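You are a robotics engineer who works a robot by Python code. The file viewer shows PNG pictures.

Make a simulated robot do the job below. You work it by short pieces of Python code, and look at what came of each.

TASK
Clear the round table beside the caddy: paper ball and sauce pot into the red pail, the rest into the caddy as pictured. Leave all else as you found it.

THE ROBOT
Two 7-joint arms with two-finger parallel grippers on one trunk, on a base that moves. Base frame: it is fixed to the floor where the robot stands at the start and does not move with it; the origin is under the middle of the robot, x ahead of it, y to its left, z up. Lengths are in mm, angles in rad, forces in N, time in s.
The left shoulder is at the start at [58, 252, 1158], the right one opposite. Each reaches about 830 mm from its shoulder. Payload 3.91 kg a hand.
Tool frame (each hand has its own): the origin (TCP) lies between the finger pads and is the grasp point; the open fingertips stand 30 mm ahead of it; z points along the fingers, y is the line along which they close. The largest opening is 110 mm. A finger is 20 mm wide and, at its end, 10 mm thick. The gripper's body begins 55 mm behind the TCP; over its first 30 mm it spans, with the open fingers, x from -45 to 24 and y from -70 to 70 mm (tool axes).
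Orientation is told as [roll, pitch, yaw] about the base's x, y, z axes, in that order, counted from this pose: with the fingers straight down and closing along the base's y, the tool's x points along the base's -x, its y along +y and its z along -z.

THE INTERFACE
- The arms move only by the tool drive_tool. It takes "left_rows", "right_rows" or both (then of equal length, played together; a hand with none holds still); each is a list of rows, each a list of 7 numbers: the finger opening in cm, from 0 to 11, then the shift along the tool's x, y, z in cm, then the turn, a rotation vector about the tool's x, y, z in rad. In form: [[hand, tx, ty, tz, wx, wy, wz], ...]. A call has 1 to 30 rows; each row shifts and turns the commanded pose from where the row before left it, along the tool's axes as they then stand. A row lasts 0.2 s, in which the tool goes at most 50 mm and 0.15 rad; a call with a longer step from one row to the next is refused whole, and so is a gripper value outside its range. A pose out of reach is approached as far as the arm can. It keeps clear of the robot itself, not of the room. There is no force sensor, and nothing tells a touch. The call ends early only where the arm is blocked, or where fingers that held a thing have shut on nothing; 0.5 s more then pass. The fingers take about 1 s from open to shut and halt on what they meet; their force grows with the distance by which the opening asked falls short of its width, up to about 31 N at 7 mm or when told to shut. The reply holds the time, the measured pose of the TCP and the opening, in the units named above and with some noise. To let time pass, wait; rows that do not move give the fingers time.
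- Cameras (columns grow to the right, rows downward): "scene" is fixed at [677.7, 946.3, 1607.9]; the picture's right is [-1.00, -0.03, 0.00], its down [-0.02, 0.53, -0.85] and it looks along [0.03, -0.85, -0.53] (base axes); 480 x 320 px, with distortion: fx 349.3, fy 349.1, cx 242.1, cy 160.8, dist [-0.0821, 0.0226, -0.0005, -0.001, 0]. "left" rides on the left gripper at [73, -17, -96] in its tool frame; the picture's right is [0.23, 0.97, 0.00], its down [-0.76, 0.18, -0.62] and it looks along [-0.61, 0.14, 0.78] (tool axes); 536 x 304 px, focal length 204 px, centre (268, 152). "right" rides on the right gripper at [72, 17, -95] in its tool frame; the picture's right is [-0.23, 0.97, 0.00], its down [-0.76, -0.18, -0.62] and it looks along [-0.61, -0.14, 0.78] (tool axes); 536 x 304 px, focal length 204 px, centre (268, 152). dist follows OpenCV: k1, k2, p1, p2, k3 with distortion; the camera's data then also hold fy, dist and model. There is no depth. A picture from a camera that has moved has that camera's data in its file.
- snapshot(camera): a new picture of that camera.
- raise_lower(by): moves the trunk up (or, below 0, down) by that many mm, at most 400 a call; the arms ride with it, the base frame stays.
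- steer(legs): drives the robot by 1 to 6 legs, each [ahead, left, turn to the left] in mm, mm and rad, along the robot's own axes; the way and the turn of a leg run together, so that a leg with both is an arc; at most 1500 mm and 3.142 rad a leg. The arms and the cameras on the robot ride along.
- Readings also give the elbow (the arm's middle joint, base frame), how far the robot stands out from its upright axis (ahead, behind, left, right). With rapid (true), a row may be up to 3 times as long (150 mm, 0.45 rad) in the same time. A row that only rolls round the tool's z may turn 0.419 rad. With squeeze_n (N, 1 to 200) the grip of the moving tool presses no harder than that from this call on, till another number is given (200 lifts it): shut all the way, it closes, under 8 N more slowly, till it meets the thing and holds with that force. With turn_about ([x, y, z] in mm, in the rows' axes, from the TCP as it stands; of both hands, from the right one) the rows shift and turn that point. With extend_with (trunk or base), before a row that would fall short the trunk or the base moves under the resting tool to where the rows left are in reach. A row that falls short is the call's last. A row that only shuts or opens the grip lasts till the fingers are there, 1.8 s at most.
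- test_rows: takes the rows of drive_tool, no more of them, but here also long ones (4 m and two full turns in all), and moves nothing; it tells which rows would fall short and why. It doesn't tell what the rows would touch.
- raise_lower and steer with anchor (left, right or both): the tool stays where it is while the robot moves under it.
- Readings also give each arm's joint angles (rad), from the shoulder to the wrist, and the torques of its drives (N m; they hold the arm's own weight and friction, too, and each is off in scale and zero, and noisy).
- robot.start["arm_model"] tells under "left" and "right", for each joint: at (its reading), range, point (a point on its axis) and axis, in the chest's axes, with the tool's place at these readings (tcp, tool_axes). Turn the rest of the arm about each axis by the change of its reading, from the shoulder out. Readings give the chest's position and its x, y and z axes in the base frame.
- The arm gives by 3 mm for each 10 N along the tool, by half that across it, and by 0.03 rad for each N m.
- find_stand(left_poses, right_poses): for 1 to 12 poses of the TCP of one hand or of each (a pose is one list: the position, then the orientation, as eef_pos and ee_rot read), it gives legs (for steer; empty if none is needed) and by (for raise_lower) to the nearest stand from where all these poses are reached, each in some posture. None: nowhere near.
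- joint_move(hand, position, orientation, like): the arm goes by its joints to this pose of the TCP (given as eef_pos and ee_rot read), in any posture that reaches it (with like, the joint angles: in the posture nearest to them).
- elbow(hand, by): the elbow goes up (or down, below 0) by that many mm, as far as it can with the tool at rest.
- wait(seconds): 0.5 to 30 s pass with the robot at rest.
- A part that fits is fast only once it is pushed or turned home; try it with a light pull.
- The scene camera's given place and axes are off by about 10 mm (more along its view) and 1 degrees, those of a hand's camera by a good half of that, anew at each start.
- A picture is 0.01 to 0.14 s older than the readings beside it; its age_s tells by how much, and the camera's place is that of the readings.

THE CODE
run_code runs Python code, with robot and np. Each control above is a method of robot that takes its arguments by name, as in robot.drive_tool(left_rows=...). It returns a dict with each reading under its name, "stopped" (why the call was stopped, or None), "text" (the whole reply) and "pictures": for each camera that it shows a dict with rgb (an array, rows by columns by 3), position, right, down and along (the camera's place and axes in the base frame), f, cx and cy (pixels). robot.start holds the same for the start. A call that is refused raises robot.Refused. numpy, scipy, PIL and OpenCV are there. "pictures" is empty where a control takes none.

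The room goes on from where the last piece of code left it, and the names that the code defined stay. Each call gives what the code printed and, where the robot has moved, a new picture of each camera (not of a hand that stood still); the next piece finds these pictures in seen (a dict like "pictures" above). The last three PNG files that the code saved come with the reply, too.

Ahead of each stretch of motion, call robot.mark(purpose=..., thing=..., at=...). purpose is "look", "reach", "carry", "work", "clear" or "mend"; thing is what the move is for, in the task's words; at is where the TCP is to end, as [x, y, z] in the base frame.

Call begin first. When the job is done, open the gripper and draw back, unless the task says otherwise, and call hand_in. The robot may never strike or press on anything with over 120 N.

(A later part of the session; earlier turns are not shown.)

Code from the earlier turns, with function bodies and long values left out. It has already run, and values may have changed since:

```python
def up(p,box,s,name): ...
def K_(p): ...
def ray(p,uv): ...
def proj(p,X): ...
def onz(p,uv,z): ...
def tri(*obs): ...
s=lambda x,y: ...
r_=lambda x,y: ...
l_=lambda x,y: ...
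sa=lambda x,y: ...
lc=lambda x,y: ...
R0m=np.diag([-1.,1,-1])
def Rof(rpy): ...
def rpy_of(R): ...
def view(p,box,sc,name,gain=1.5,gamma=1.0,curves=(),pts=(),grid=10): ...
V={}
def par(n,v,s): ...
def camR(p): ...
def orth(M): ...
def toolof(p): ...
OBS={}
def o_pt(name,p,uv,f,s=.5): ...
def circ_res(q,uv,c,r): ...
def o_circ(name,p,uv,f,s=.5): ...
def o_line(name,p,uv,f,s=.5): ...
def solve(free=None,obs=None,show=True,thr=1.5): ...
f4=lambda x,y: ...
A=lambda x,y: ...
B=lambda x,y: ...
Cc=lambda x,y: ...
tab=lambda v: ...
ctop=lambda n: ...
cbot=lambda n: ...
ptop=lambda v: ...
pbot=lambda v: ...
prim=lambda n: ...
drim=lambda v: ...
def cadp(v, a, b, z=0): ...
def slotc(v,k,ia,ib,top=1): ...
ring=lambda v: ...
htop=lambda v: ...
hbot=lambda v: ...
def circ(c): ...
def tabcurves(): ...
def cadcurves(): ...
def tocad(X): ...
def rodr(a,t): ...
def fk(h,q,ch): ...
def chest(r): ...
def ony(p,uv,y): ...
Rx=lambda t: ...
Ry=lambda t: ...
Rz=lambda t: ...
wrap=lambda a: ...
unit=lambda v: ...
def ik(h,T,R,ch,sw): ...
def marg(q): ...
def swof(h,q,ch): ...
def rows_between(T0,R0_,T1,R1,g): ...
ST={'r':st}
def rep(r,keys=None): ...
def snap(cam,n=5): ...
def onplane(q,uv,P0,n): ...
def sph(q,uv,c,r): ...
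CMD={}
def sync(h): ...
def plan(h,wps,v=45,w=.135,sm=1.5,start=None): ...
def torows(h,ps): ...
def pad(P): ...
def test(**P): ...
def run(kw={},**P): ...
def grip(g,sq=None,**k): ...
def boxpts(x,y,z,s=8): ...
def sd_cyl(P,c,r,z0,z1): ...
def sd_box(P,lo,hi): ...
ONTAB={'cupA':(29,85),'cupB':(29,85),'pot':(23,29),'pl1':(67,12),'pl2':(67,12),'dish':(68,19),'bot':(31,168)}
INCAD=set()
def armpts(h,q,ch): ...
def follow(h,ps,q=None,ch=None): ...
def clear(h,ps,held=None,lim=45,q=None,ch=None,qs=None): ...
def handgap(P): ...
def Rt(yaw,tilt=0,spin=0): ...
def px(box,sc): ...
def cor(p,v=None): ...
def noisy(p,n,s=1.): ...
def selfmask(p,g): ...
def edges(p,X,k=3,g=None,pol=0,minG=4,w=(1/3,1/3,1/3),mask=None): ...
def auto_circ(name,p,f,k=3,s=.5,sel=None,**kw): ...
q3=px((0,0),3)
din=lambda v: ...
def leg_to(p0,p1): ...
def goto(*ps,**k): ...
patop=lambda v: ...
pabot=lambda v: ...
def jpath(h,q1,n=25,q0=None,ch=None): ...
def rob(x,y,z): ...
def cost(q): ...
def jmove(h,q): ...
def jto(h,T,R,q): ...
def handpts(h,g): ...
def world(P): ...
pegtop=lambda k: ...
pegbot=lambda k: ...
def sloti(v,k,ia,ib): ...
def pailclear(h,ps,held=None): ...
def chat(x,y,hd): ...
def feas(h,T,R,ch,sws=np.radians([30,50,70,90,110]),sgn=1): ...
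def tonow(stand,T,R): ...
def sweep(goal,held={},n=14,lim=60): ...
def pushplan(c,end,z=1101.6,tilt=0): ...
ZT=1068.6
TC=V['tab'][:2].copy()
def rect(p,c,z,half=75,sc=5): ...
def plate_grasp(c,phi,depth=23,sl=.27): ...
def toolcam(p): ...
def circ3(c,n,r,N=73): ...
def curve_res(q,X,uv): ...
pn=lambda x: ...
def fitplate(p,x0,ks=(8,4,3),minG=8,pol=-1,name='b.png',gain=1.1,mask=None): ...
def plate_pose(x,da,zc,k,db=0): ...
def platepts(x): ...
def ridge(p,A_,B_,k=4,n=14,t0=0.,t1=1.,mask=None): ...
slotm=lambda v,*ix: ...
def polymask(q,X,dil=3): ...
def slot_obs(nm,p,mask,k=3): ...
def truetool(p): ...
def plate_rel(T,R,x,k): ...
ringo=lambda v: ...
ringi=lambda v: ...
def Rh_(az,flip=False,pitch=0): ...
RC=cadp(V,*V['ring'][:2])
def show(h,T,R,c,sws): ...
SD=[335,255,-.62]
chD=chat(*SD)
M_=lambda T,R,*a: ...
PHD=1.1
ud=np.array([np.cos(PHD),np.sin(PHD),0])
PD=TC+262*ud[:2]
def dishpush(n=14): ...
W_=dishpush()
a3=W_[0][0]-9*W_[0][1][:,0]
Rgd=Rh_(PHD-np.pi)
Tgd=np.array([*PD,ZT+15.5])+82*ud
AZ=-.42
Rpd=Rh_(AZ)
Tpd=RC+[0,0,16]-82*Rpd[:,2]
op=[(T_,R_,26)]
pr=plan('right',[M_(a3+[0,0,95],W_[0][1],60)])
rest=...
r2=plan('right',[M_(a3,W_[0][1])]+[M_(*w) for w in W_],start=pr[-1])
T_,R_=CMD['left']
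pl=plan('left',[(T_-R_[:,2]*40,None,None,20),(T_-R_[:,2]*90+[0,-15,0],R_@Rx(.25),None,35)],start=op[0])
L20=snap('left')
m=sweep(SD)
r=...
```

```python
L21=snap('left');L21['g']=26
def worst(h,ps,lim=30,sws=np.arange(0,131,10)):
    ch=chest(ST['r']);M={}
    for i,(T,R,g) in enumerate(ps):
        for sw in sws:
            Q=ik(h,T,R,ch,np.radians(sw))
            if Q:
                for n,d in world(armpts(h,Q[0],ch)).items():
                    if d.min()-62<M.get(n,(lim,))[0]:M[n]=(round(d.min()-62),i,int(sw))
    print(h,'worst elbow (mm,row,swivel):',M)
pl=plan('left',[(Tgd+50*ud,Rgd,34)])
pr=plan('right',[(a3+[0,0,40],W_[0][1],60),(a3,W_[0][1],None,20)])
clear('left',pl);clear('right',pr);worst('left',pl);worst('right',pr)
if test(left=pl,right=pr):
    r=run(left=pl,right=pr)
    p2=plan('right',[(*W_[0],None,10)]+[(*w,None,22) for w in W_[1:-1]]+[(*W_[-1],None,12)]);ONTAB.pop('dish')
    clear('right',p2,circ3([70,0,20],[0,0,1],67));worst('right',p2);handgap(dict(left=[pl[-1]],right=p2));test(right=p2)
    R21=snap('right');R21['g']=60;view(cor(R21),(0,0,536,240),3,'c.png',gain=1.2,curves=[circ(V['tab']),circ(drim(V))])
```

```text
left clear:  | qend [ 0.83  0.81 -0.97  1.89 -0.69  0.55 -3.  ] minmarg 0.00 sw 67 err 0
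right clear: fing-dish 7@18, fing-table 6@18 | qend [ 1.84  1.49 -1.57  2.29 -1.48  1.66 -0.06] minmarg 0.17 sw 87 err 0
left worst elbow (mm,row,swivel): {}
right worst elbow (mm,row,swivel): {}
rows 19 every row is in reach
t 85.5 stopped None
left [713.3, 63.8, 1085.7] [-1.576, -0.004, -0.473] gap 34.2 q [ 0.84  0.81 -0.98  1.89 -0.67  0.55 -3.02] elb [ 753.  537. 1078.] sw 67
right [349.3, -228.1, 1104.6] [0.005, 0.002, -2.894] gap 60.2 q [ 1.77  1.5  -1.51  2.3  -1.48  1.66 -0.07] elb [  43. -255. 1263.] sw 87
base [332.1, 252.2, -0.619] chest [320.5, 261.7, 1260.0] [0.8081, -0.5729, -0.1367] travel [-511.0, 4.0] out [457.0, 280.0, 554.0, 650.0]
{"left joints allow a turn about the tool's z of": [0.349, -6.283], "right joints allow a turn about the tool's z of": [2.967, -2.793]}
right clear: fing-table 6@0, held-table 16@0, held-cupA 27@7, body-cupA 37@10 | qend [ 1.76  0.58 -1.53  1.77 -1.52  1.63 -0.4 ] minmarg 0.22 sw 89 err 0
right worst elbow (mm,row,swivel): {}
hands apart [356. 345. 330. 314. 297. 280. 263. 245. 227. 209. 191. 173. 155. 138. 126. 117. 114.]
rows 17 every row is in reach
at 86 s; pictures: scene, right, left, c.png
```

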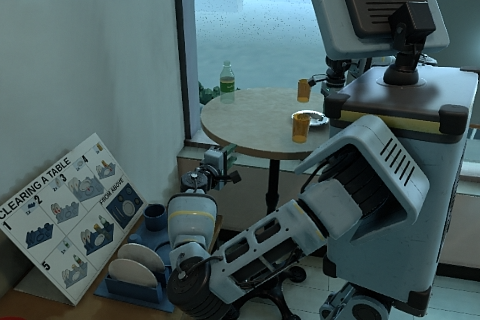

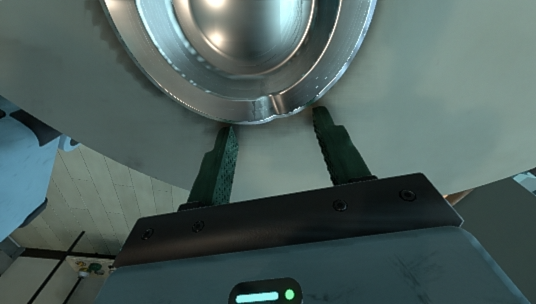

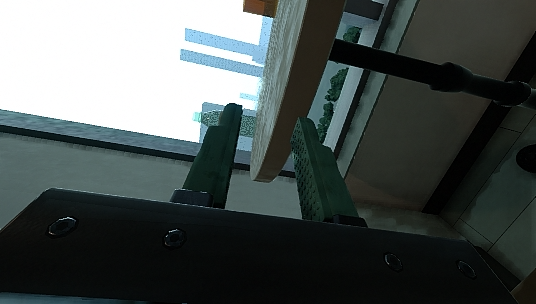

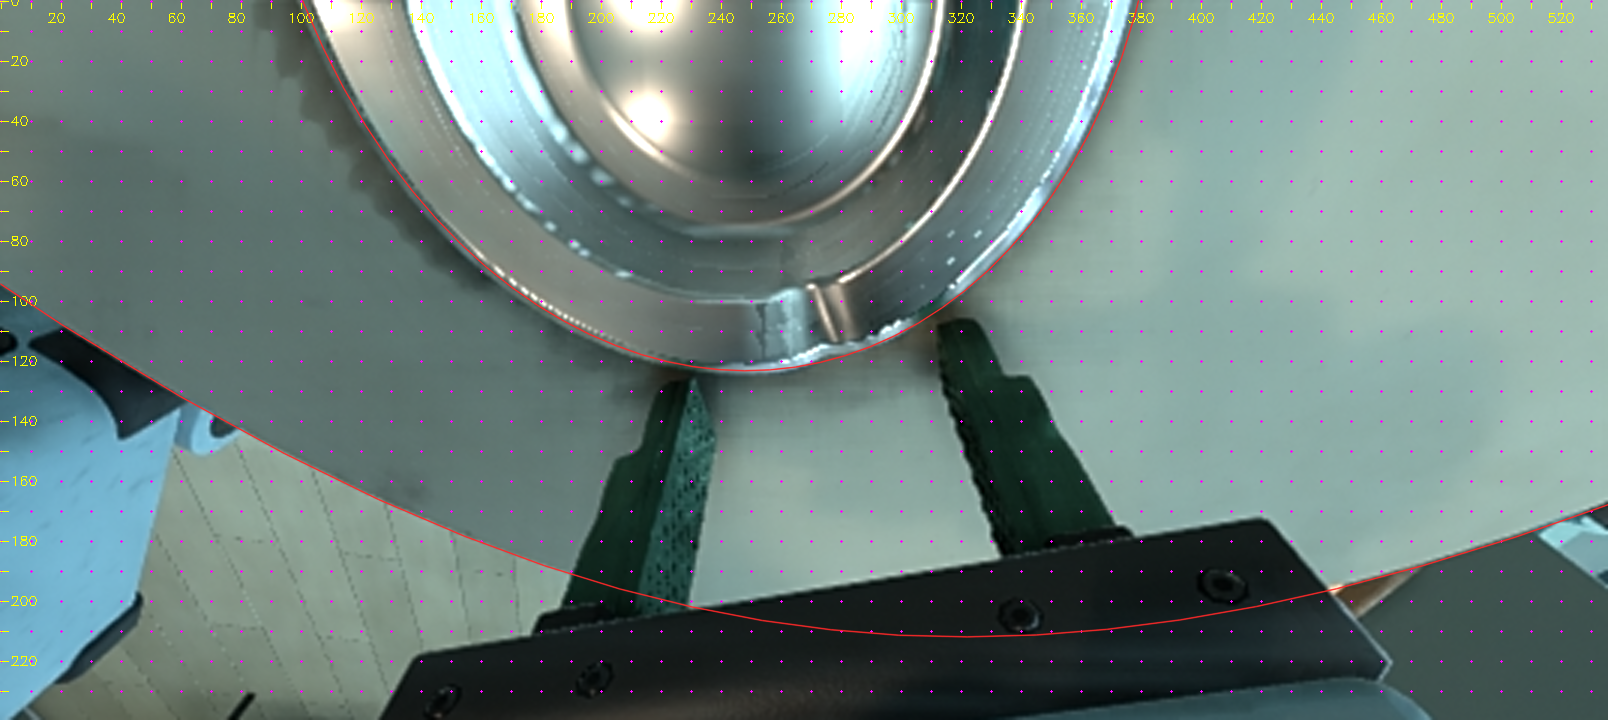

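```python
robot.mark(purpose='work',thing='ashtray',at=p2[-1][0].tolist())
r=run(right=p2);R22=snap('right');L22=snap('left',8);S22=snap('scene',8);R22['g']=60;L22['g']=34
par('pd',PD,6);dr2=lambda v:[*v['pd'],v['tab'][2]+v['dishd'][1],v['dishd'][0]]
view(cor(R22),(0,0,536,240),3,'c.png',gain=1.2,curves=[circ(V['tab']),circ(dr2(V))]);view(cor(L22),(220,0,320,140),10,'b.png',gain=1.3,gamma=.7)
```

```text
t 89.3 stopped None
left [713.3, 63.8, 1085.7] [-1.576, -0.004, -0.473] gap 34.2 q [ 0.84  0.81 -0.98  1.88 -0.67  0.55 -3.02] elb [ 753.  537. 1078.] sw 67
right [613.0, -111.2, 1105.0] [-0.002, 0.0, -2.165] gap 60.2 q [ 1.78  0.58 -1.56  1.76 -1.49  1.61 -0.41] elb [ 337. -251. 1280.] sw 91
base [332.1, 252.2, -0.619] chest [320.0, 262.0, 1260.5] [0.8085, -0.5731, -0.1338] travel [-511.0, 4.0] out [498.0, 280.0, 553.0, 472.0]
{"right joints allow a turn about the tool's z of": [3.316, -2.443]}
at 89 s; pictures: scene, right, c.png, b.png
```

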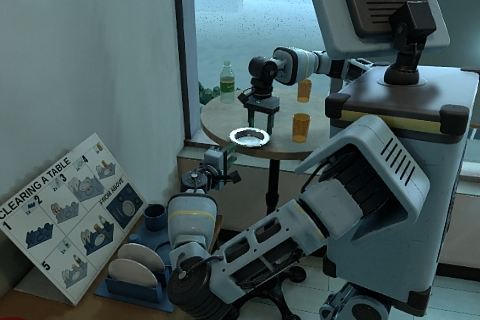

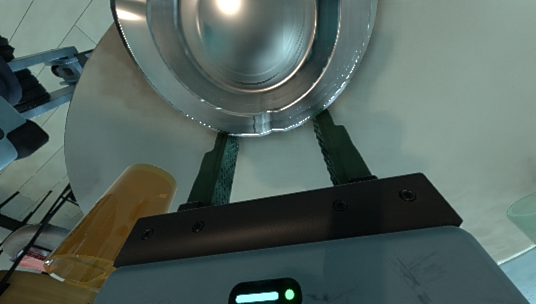

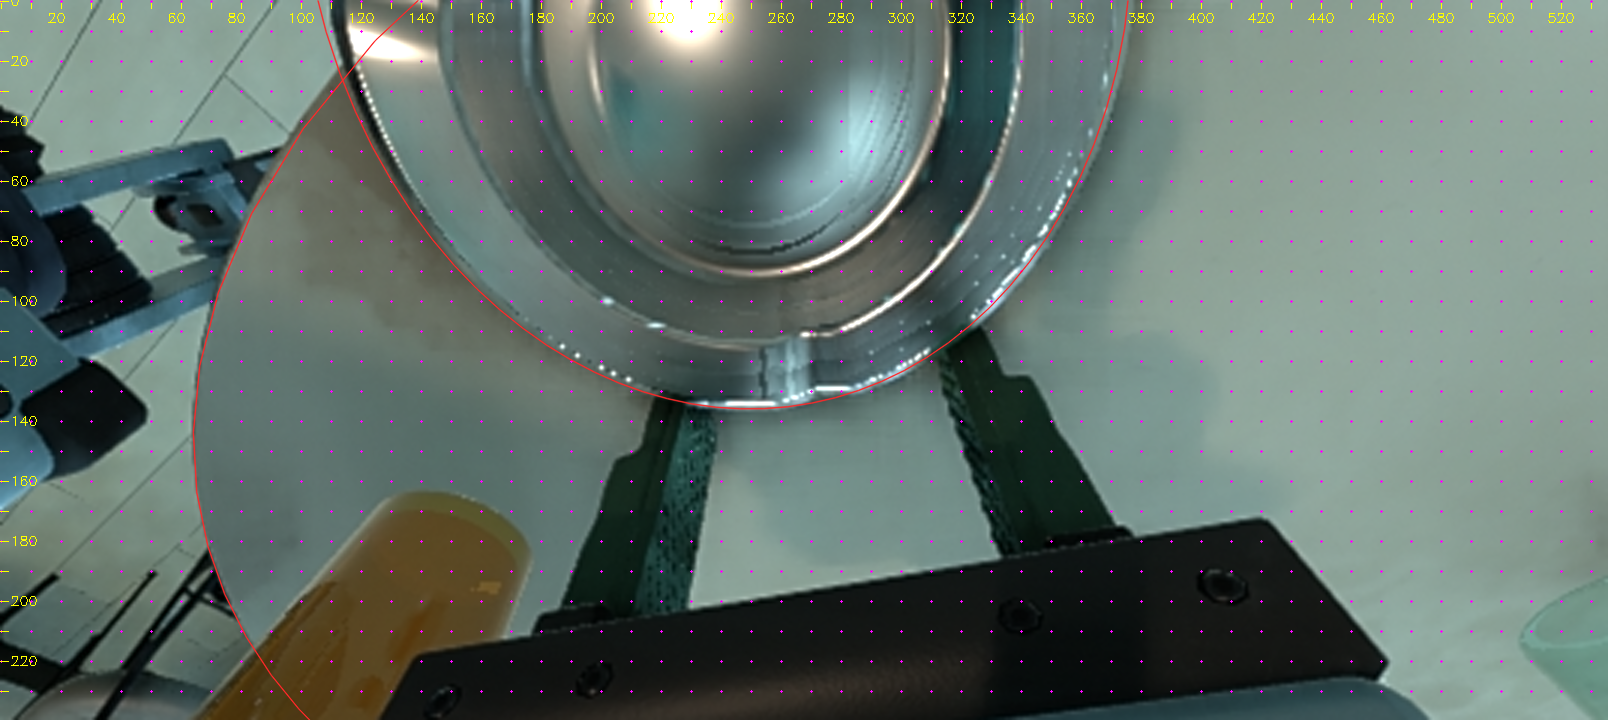

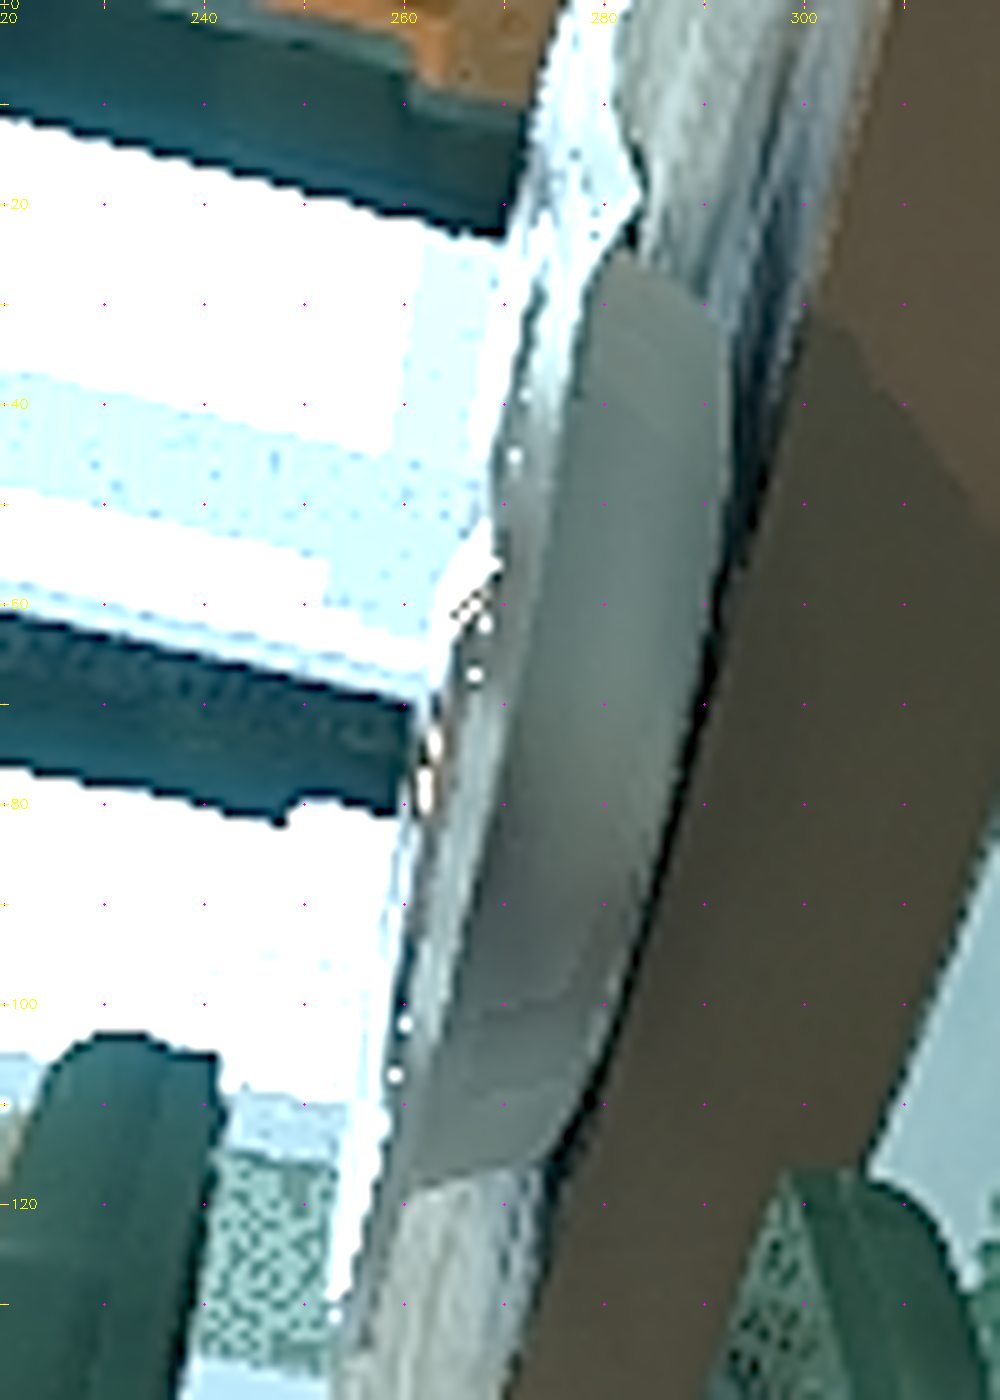

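```python
noisy(R22,'R22');noisy(L22,'L22');f=px((220,0),10);par('skirt',[14.5,17.5],3)
o_circ('pdR22',R22,q3([(333,3),(358,100),(440,235),(560,345),(660,398),(760,411),(860,394),(990,316),(1070,215),(1115,110),(1133,10)]),dr2,.6)
auto_circ('tabR22',R22,tab,3,s=.8)
o_circ('pdL22',L22,f([(585,305),(560,440),(533,600),(503,760),(470,900),(440,1060)]),lambda v:[*v['pd'],v['tab'][2]+v['skirt'][0],v['dishd'][0]])
o_circ('tabL22',L22,f([(880,5),(805,320),(740,560),(680,820),(615,1050),(550,1250),(510,1390)]),tab)
o_circ('pdL22t',L22,f([(540,300),(525,380),(470,670),(435,790),(410,950)]),lambda v:[*v['pd'],v['tab'][2]+v['skirt'][1],63])
o_circ('cupAR22',R22,q3([(380,505),(420,491),(480,503),(520,530),(531,560)]),cbot('cupA'))
solve(free=['pd','skirt','n_R22','n_L22'],obs=['pd','tabR22','tabL22','cupAR22'])
Tt,Rt_=truetool(L22);print(Tt-CMD['left'][0],truetool(R22)[0]-CMD['right'][0]);assert np.linalg.norm(V['pd']-PD)<5
CMD['left']=(Tt,CMD['left'][1]);CMD['right']=((CMD['right'][0]+truetool(R22)[0])/2,CMD['right'][1])
Tgd=np.array([*V['pd'],V['tab'][2]+V['skirt'].mean()+.3])+82.5*ud;print(Tgd)
RcA=Rt(-.9);TcA=np.array([*V['cupA'],1150.])
pl=plan('left',[(Tgd,Rgd,None,14)]);Tr,Rr_=CMD['right']
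pr=plan('right',[(Tr-12*Rr_[:,0]+[0,0,18],None,None,20),(Tr-20*Rr_[:,0]+[0,0,100],Rt(-1.8),82),(TcA+[0,0,58],RcA),(TcA,RcA,None,20)])
clear('left',pl);clear('right',pr);handgap(dict(left=pl,right=pr));test(left=pl,right=pr)
```

```text
pd [652.4, -55.9] +- [0.5, 0.4]
skirt [18.1, 16.0] +- [0.3, 0.4]
n_R22 [-0.1, 1.0, 0.2, -0.0, -0.0, 0.0] +- [0.5, 0.4, 0.3, 0.0, 0.0, 0.0]
n_L22 [0.6, 0.1, -0.0, 0.0, 0.0, 0.0] +- [0.4, 1.0, 1.0, 0.0, 0.0, 0.0]
{}
[ 0.24 -1.61  0.1 ] [ 0.21 -0.16  0.03]
[ 689.85   17.67 1086.17]
left clear: fing-table 12@5 | qend [ 0.96  0.71 -1.13  1.85 -0.68  0.43 -3.  ] minmarg 0.00 sw 68 err 0
right clear: fing-table 11@0, body-cupA 38@14, fing-cupA 12@12 | qend [ 1.8   0.81 -1.38  2.27 -1.35  1.72 -1.37] minmarg 0.21 sw 86 err 0
hands apart [116. 128. 146. 143. 134. 125. 121. 122. 129. 140. 150. 150. 145. 142. 141.]
rows 15 every row is in reach
at 89 s; pictures: scene
```

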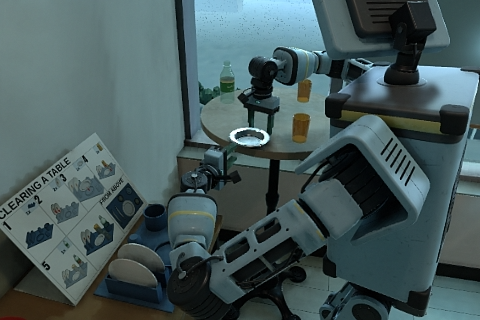

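```python
q=cor(L22)
def on_cyl(q,uv,c,r,far=False):
    o=[]
    for d in ray(q,uv).reshape(-1,3):
        w=q['position'][:2]-c;A_=d[:2]@d[:2];B_=w@d[:2];D=B_*B_-A_*(w@w-r*r);t=(-B_+(1 if far else -1)*np.sqrt(max(D,0)))/A_;X=q['position']+t*d;o.append((np.degrees(np.arctan2(*(X[:2]-c)[::-1])),np.linalg.norm(X[:2]-c),X[2]-V['tab'][2]))
    return np.array(o)
print(q['position'][2]-V['tab'][2])
print('skirt',on_cyl(q,f([(585,305),(560,440),(533,600),(503,760),(470,900),(440,1060)]),V['pd'],66.3))
print('top',on_cyl(q,f([(527,392),(514,456),(485,624),(474,674),(405,1024),(394,1075)]),V['pd'],63))
print('base',on_cyl(q,f([(728,340),(730,450),(705,650),(660,850),(590,1080),(545,1160)]),V['pd'],40))
print('wall sil',on_cyl(q,f([(640,262),(690,295),(420,1190),(480,1175),(540,1163)]),V['pd'],1))
def arc(c,r,z,a0,a1): t=np.radians(np.linspace(a0,a1,40));return np.c_[c[0]+r*np.cos(t),c[1]+r*np.sin(t),np.full(40,z)]
view(q,(230,0,320,150),9,'b.png',gain=1.,curves=[arc(V['pd'],66.3,V['tab'][2]+18,10,150),arc(V['pd'],63,V['tab'][2]+21.5,10,150)],grid=0)
```

```text
29.831548138969538
skirt [[107.1   66.3   17.94]
 [ 98.27  66.3   18.12]
 [ 88.56  66.3   17.99]
 [ 78.87  66.3   17.93]
 [ 69.84  66.3   18.27]
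 [ 58.25  66.3   17.9 ]]
top [[102.36  63.    20.86]
 [ 97.97  63.    21.01]
 [ 87.05  63.    20.94]
 [ 83.8   63.    21.07]
 [ 58.91  63.    21.07]
 [ 54.44  63.    21.08]]
base [[159.56  40.46   0.24]
 [123.73  40.     0.87]
 [ 95.81  40.     0.59]
 [ 71.59  40.     0.75]
 [ 34.95  40.     0.76]
 [  0.13  41.21   0.64]]
wall sil [[158.45  44.83  10.16]
 [158.85  43.26   4.84]
 [  1.58  46.93  13.59]
 [  0.87  44.13   7.41]
 [  0.23  41.63   1.13]]
at 89 s; pictures: b.png
```

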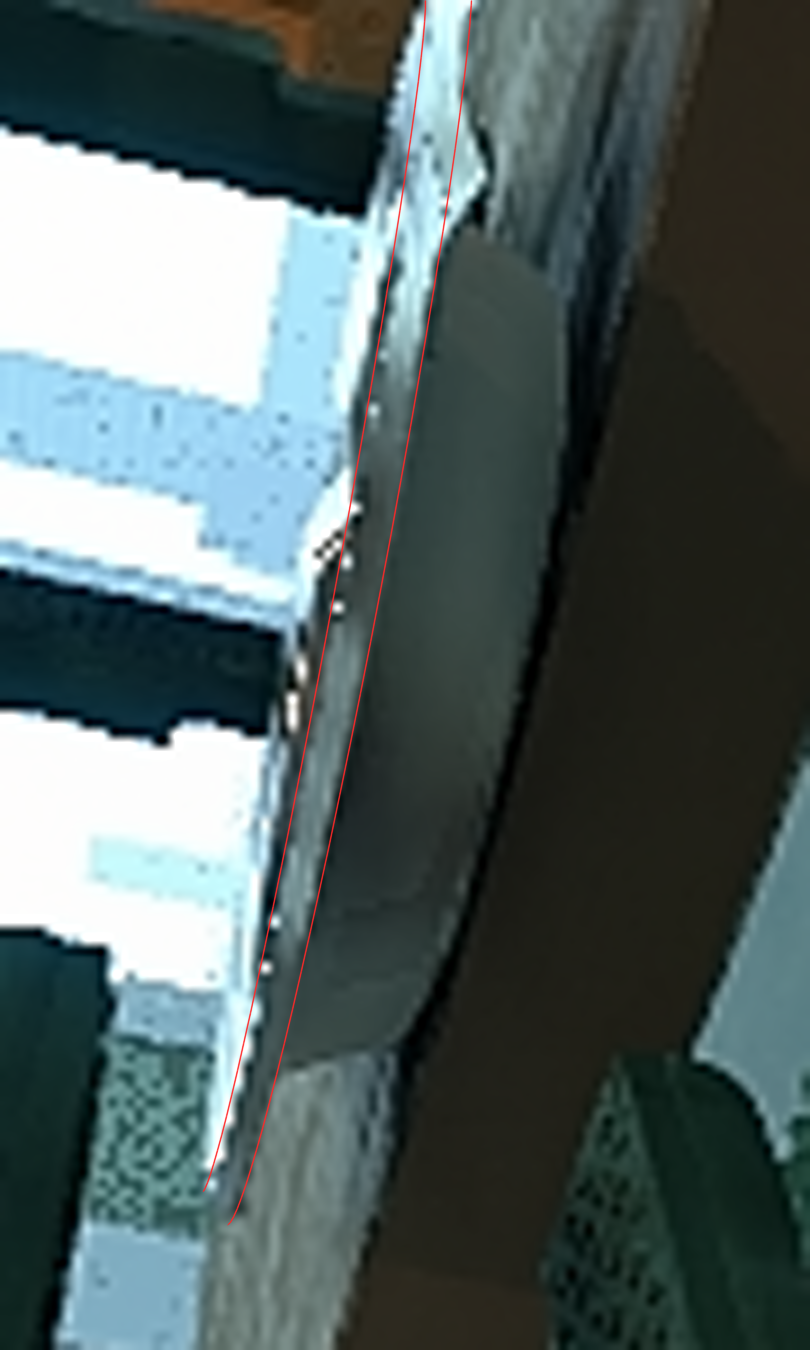

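```python
del OBS['pdL22t']
Tgd=np.array([*V['pd'],V['tab'][2]+19.8])+82*ud
pl=plan('left',[(Tgd,Rgd,None,14)])
robot.mark(purpose='reach',thing='ashtray',at=Tgd.tolist())
assert test(left=pl,right=pr)
r=run(left=pl,right=pr);assert not r['bad']
L23=snap('left');L23['g']=34;R23=snap('right');R23['g']=82
def dishcurves(c,Rd=np.eye(3)): return [np.array(c)+circ([0,0,z,r_])@Rd.T for r_,z in((66.3,17.7),(63,21.2),(41,.3))]
T_,R_=toolof(L23)
view(cor(L23),(210,0,340,210),6,'b.png',gain=1.3,curves=dishcurves([*V['pd'],V['tab'][2]])+[[T_+R_@v for v in([10,0,-30],[10,0,30],[-10,0,30],[-10,0,-30])]],grid=0)
view(cor(R23),(130,30,400,220),4,'c.png',gain=1.3,curves=[circ(ctop('cupA')(V)),circ(cbot('cupA')(V))],grid=0)
```

```text
rows 15 every row is in reach
t 92.7 stopped None
left [690.2, 20.0, 1090.6] [-1.576, -0.004, -0.473] gap 34.2 q [ 0.83  0.65 -0.94  1.85 -0.94  0.53 -2.8 ] elb [ 747.  492. 1055.] sw 59
right [485.0, -66.0, 1149.5] [0.004, -0.001, -0.906] gap 82.2 q [ 1.82  0.81 -1.4   2.27 -1.35  1.71 -1.37] elb [ 266. -280. 1290.] sw 87
base [332.1, 252.2, -0.619] chest [321.1, 262.0, 1260.2] [0.808, -0.5728, -0.1381] travel [-511.0, 4.0] out [465.0, 280.0, 512.0, 541.0]
{"left joints allow a turn about the tool's z of": [0.349, -6.283], "right joints allow a turn about the tool's z of": [4.363, -1.571]}
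at 93 s; pictures: scene, right, left, b.png, c.png
```

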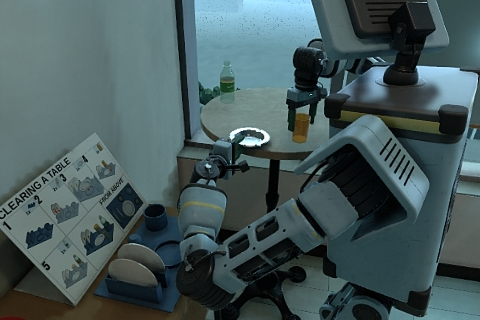

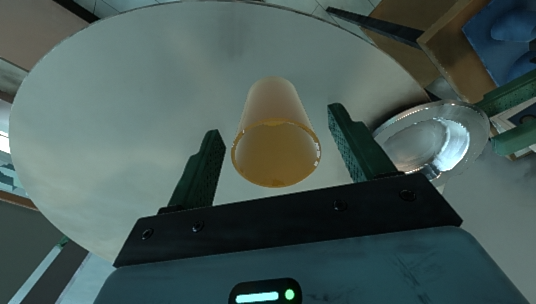

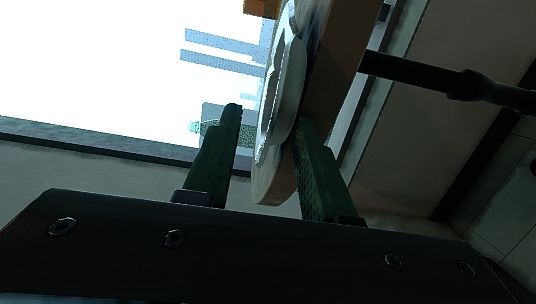

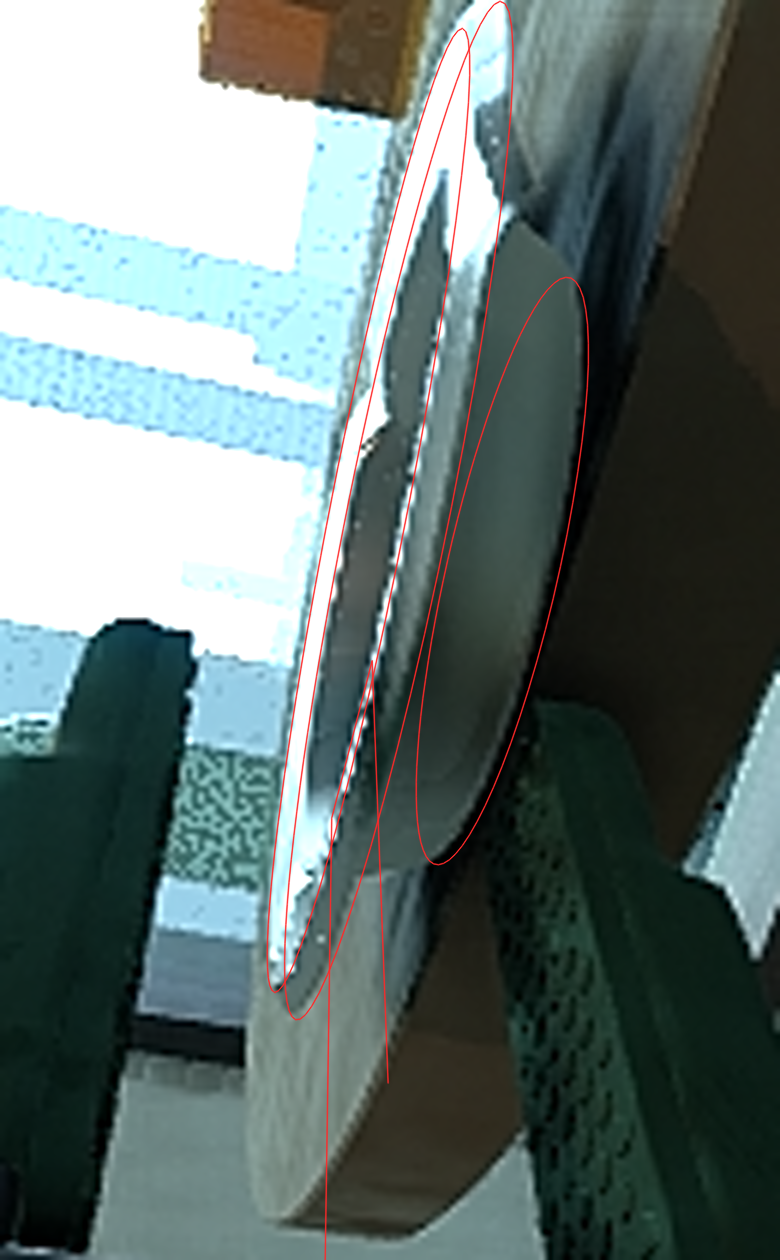

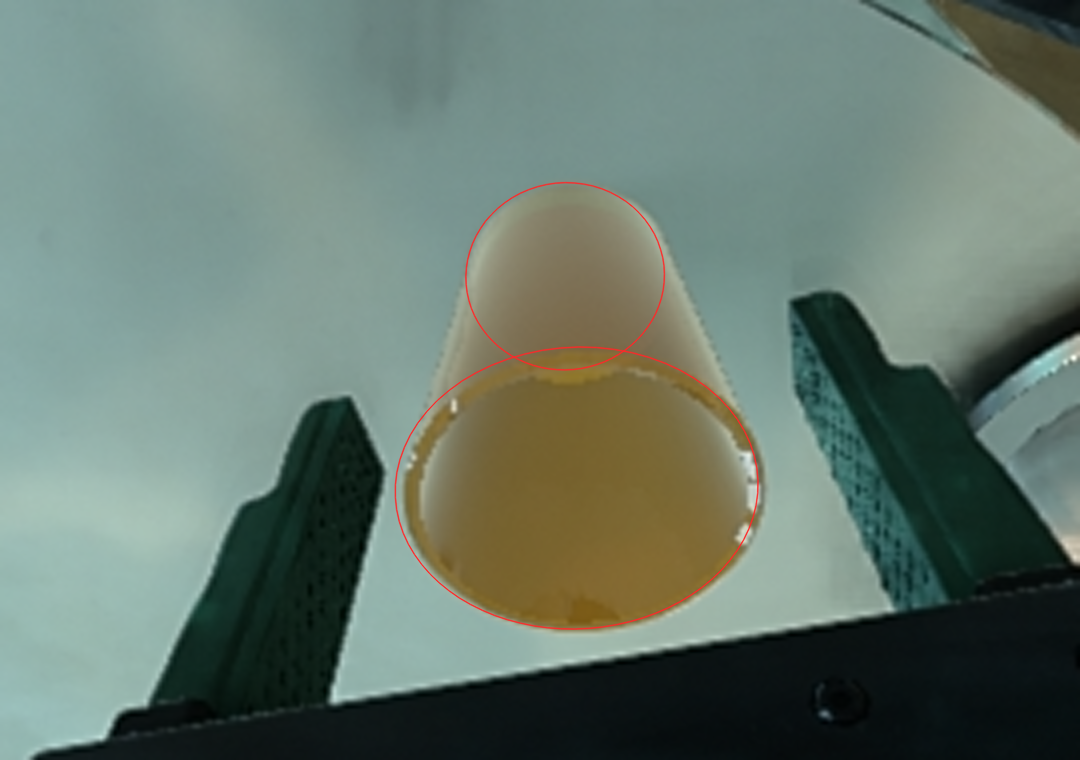

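```python
r=grip(dict(left=0),sq=30)
L24=snap('left');L24['g']=3;R24=snap('right');R24['g']=82
Rd0=Rx(np.pi/2) # ashtray axes in the tool frame
cd0=np.array([0,19.8,82.])
view(cor(toolcam(L23)),(210,0,340,210),5,'a.png',gain=1.3,curves=dishcurves(cd0,Rd0),grid=0)
view(cor(toolcam(L24)),(210,0,340,210),5,'b.png',gain=1.3,curves=dishcurves(cd0,Rd0),grid=0)
view(cor(R24),(360,60,536,200),6,'c.png',gain=1.3,curves=dishcurves([*V['pd'],V['tab'][2]])[:1],grid=0)
```

```text
t 93.4 stopped None
left [690.3, 20.0, 1090.5] [-1.574, -0.004, -0.473] gap 1.8 q [ 0.83  0.65 -0.94  1.85 -0.94  0.53 -2.8 ] elb [ 747.  492. 1055.] sw 59
right [484.9, -66.2, 1149.0] [0.004, -0.001, -0.906] gap 82.2 q [ 1.82  0.81 -1.4   2.27 -1.35  1.71 -1.37] elb [ 263. -279. 1290.] sw 87
base [332.1, 252.2, -0.619] chest [321.1, 262.0, 1260.2] [0.808, -0.5728, -0.1382] travel [-511.0, 4.0] out [465.0, 280.0, 512.0, 542.0]
{"left joints allow a turn about the tool's z of": [0.349, -6.283]}
at 93 s; pictures: scene, left, a.png, b.png, c.png
```

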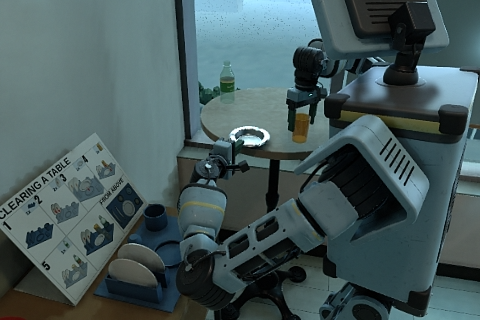

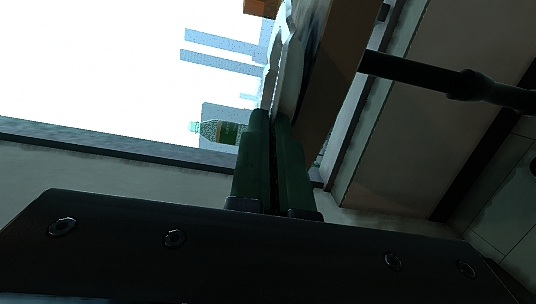

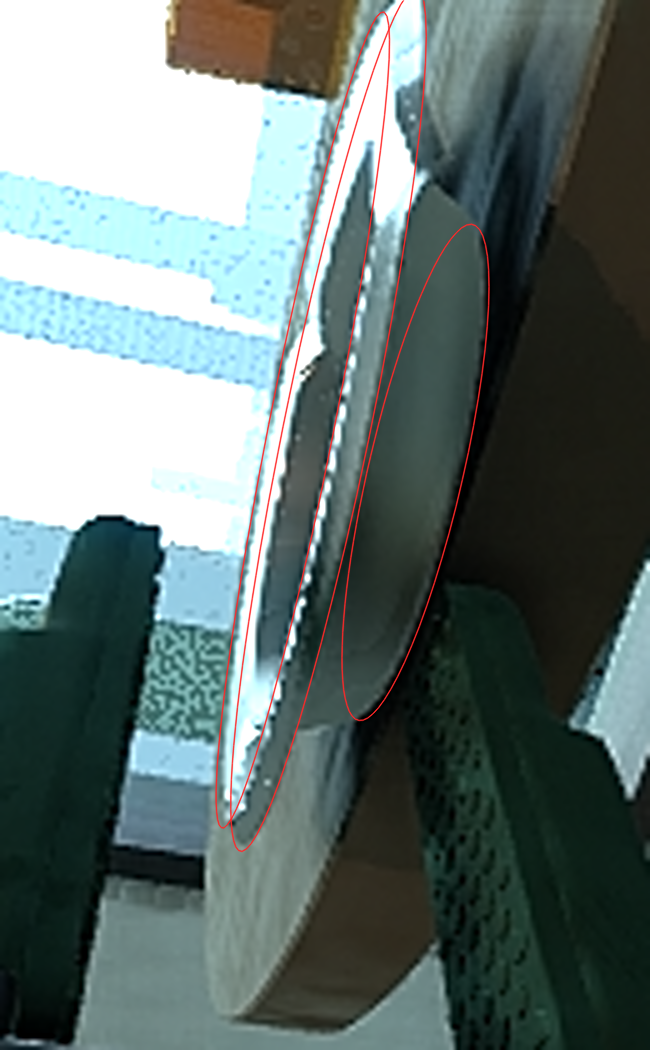

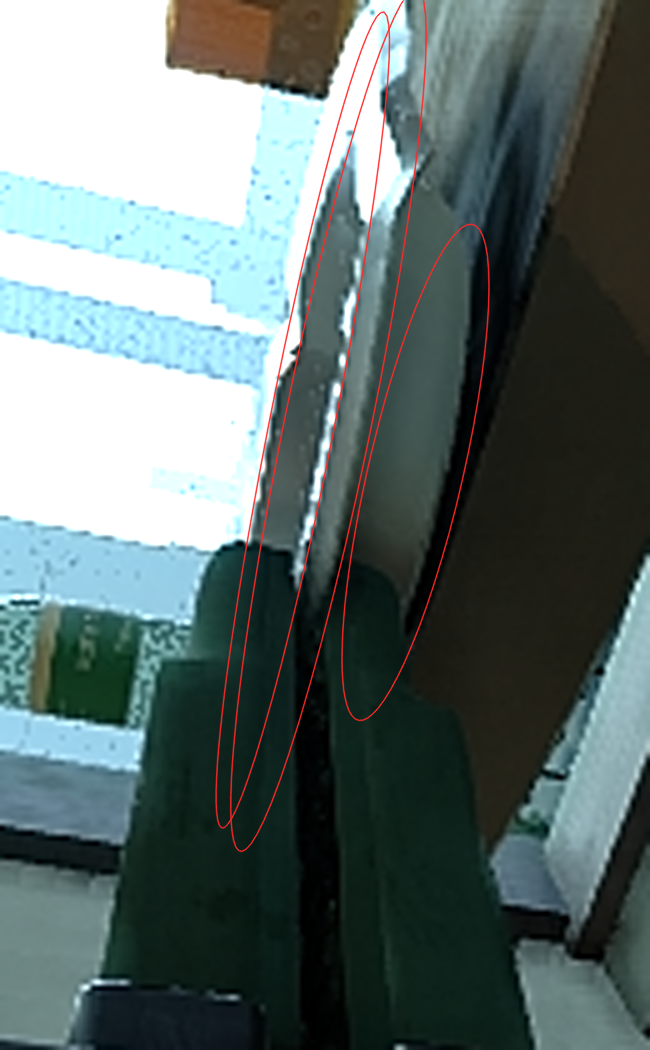

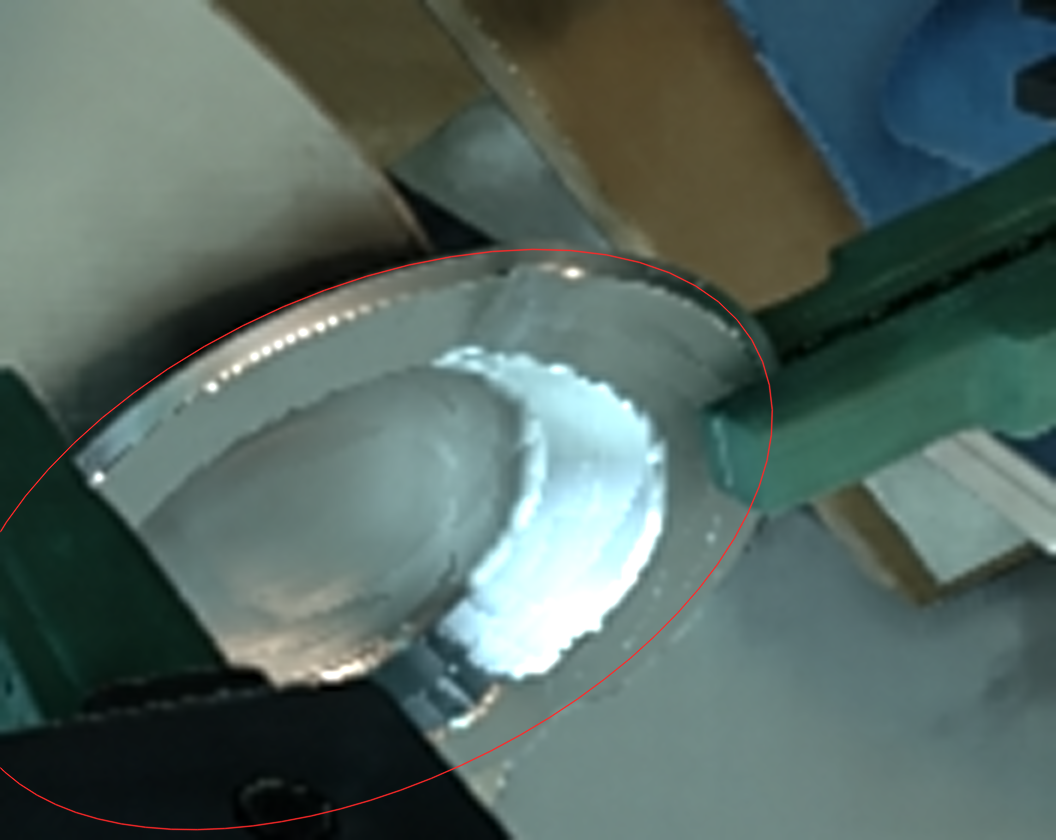

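```python
def dish_in_hand(x): return np.array(x[:3]),Rz(x[4])@Rx(x[3])@Rd0
def dish_pose(x,z,az=None):
    c,Rd=dish_in_hand(x);R=Rh_(AZ if az is None else az)@Rd0@Rd.T;return cadp(V,*V['ring'][:2],z)-R@c,R
xd=np.array([-.8,17.5,82.5,.045,0]);dp=np.concatenate(dishcurves(*dish_in_hand(xd)))
AZ=-.40;Th,Rh=dish_pose(xd,20)
robot.mark(purpose='carry',thing='ashtray',at=dish_pose(xd,1)[0].tolist())
pl=plan('left',[(Tgd+8*ud+[0,0,16],None,None,12),([765,130,1105],Rh_(-1.35,pitch=.045),None,32),([785,230,1030],Rh_(-.7,pitch=.045),None,35),(Th+[-4,0,60],Rh,None,35),(Th,Rh,None,20)],w=.11)
qs=clear('left',pl,dp);worst('left',pl);handgap(dict(left=pl,right=[(*CMD['right'],82)]))
fin=plan('left',[dish_pose(xd,1)],start=pl[-1]);clear('left',[(*fin[-1][:2],12)],q=qs[-1]);test(left=pl+fin)
```

```text
left clear: fing-table 19@0, held-table 4@0, held-plate0 20@20, body-trolley 27@20, held-slot0 23@20, held-peg0 30@19, held-peg1 17@20, fing-ring 19@20, held-ring 9@20, fing-trolley 30@20, held-trolley 23@20 | qend [ 0.83  0.92 -1.84  2.   -0.93 -1.64 -2.61] minmarg 0.10 sw 99 err 0
left worst elbow (mm,row,swivel): {}
hands apart [143. 147. 159. 177. 196. 216. 236. 255. 261. 266. 268. 270. 273. 277. 284. 294. 307. 318. 328. 337. 341.]
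left clear: fing-trolley 5@0, fing-ring 1@0, body-trolley 19@0 | qend [ 0.81  0.89 -1.85  1.93 -0.94 -1.64 -2.57] minmarg 0.37 sw 99 err 0
rows 23 every row is in reach
at 93 s; pictures: scene
```

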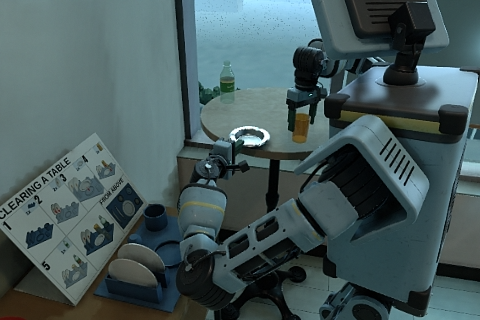

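```python
r=run(left=pl)
L25=snap('left');L25['g']=3;S25=snap('scene',8);R25=snap('right');R25['g']=82
T_,R_=toolof(L25);c,Rd=dish_in_hand(xd);dc=dishcurves(T_+R_@c,R_@Rd)
view(cor(L25),(170,0,400,210),6,'b.png',gain=1.6,curves=dc+cadcurves(),grid=0)
view(cor(S25),(110,190,250,310),8,'a.png',gain=2,curves=dc[:1],grid=0)
```

```text
t 98.1 stopped None
left [803.8, 278.0, 895.9] [-1.522, 0.003, 1.169] gap 1.8 q [ 0.77  0.94 -1.77  2.   -0.95 -1.6  -2.63] elb [ 730.  587. 1076.] sw 97
right [485.0, -66.2, 1149.0] [0.004, -0.001, -0.906] gap 82.2 q [ 1.82  0.81 -1.4   2.27 -1.35  1.71 -1.37] elb [ 263. -279. 1290.] sw 87
base [332.1, 252.2, -0.619] chest [321.0, 262.1, 1260.4] [0.8081, -0.5729, -0.1373] travel [-511.0, 4.0] out [404.0, 280.0, 573.0, 542.0]
{"left joints allow a turn about the tool's z of": [0.698, -5.934]}
at 98 s; pictures: scene, left, b.png, a.png
```

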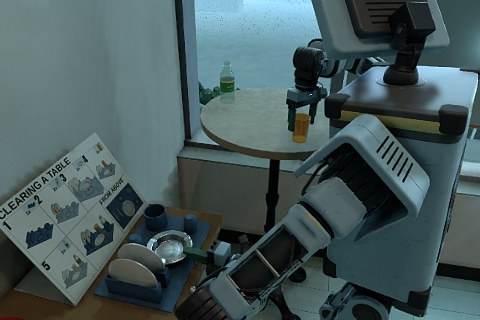

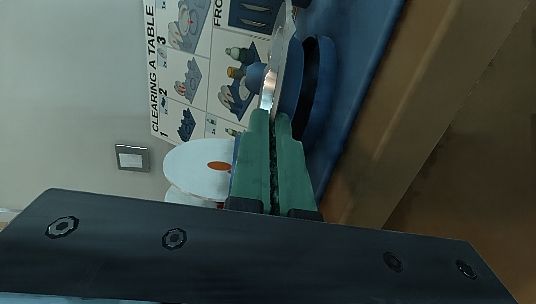

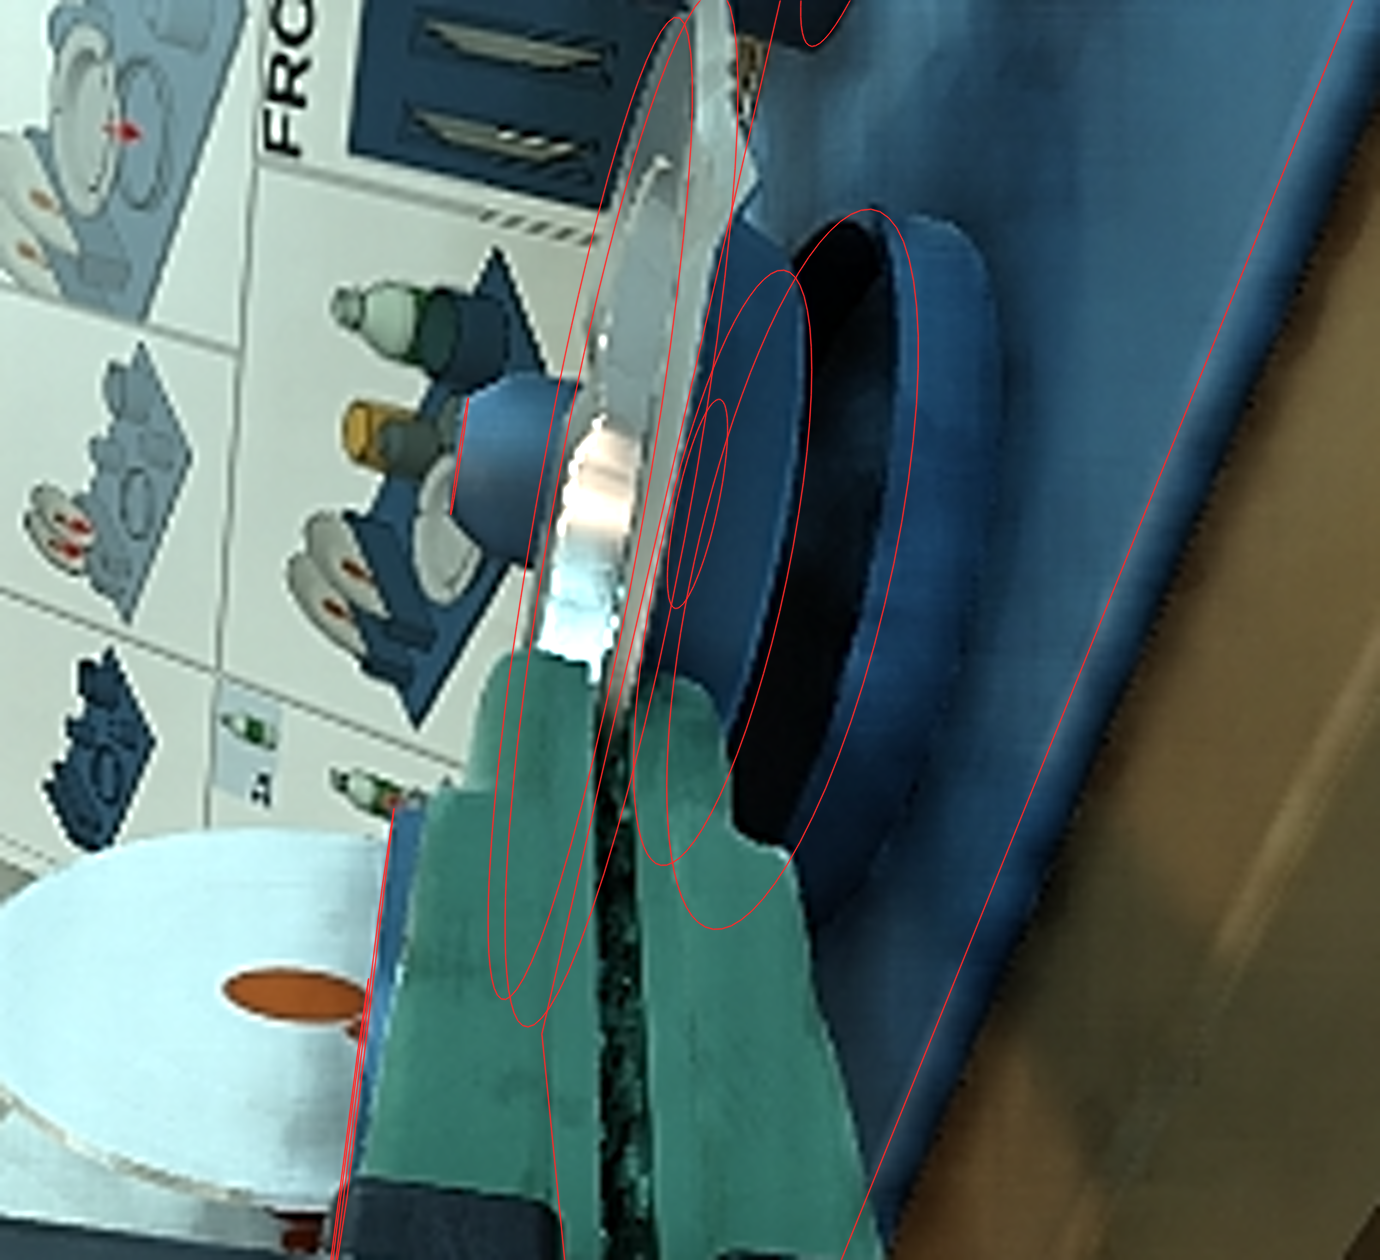

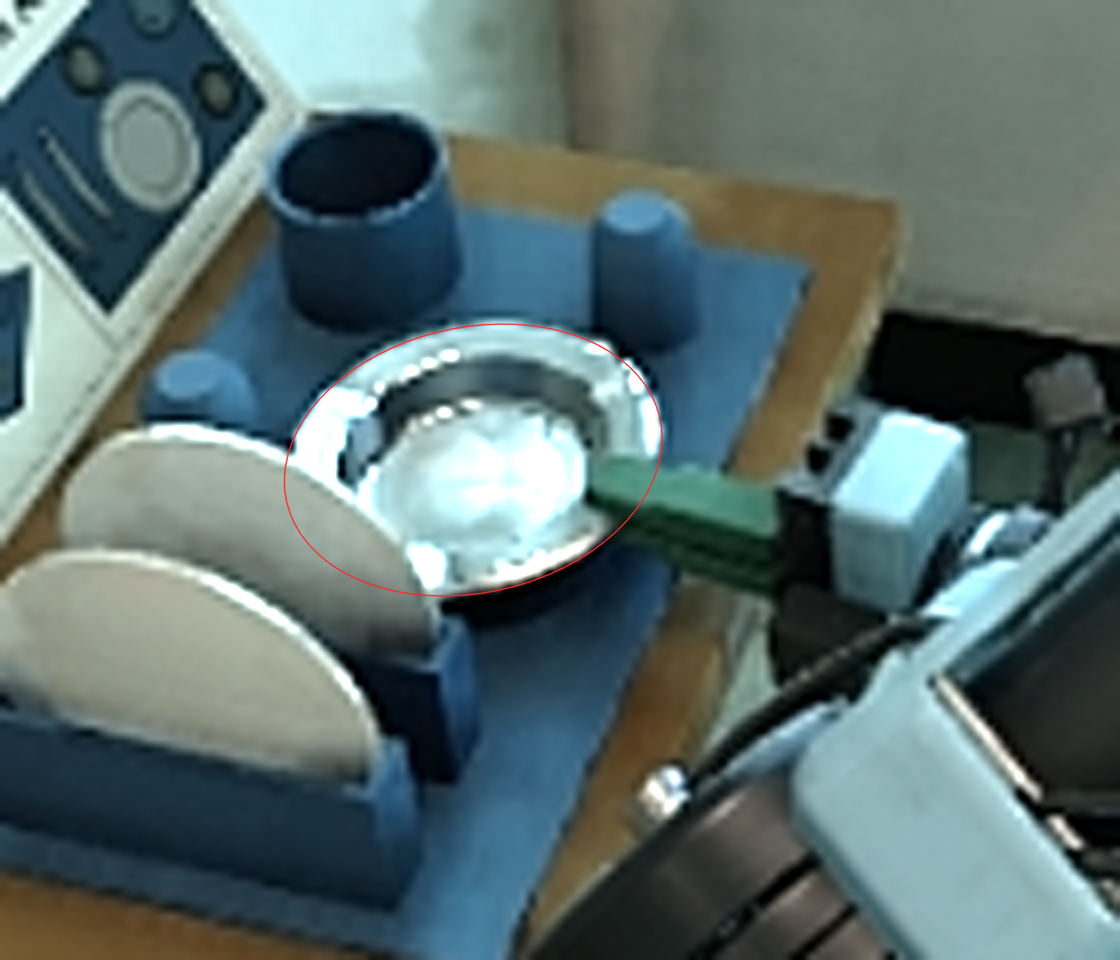

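```python
print(toolof(L25)[0]-CMD['left'][0],ST['r']['left_eef_pos']-CMD['left'][0])
Tf,Rf=dish_pose(xd,.3);Tf=Tf-Rf[:,2]*.8
pl=plan('left',[(Tf,Rf,None,7)]);tq0=np.array(ST['r']['left_joint torques'])
if test(left=pl):
    r=run(left=pl);print(r['left_eef_pos']-Tf,np.array(r['left_joint torques'])-tq0)
    L26=snap('left');L26['g']=3;S26=snap('scene',8);dc=dishcurves(cadp(V,*V['ring'][:2]))
    view(cor(L26),(190,0,380,210),5,'b.png',gain=1.8,curves=dc[:1],grid=0);view(cor(S26),(110,190,250,310),8,'a.png',gain=2,curves=dc[:1],grid=0)
```

```text
[ 0.64  0.76 -1.86] [0.36 2.67 0.53]
rows 5 every row is in reach
t 99.3 stopped None
left [804.0, 277.0, 876.2] [-1.528, 0.004, 1.167] gap 1.8 q [ 0.75  0.9  -1.77  1.93 -0.98 -1.6  -2.59] elb [ 728.  586. 1070.] sw 97
right [484.7, -66.0, 1149.1] [0.004, -0.001, -0.906] gap 82.2 q [ 1.82  0.81 -1.4   2.27 -1.35  1.71 -1.37] elb [ 263. -279. 1290.] sw 87
base [332.1, 252.2, -0.619] chest [320.7, 262.3, 1260.4] [0.8081, -0.5729, -0.1369] travel [-511.0, 4.0] out [402.0, 280.0, 566.0, 542.0]
{"left joints allow a turn about the tool's z of": [0.698, -5.76]}
[1.3  1.36 0.49] [-1.8  -1.32 -1.25 -0.56  0.4   0.29  0.08]
at 99 s; pictures: scene, left, b.png, a.png
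```

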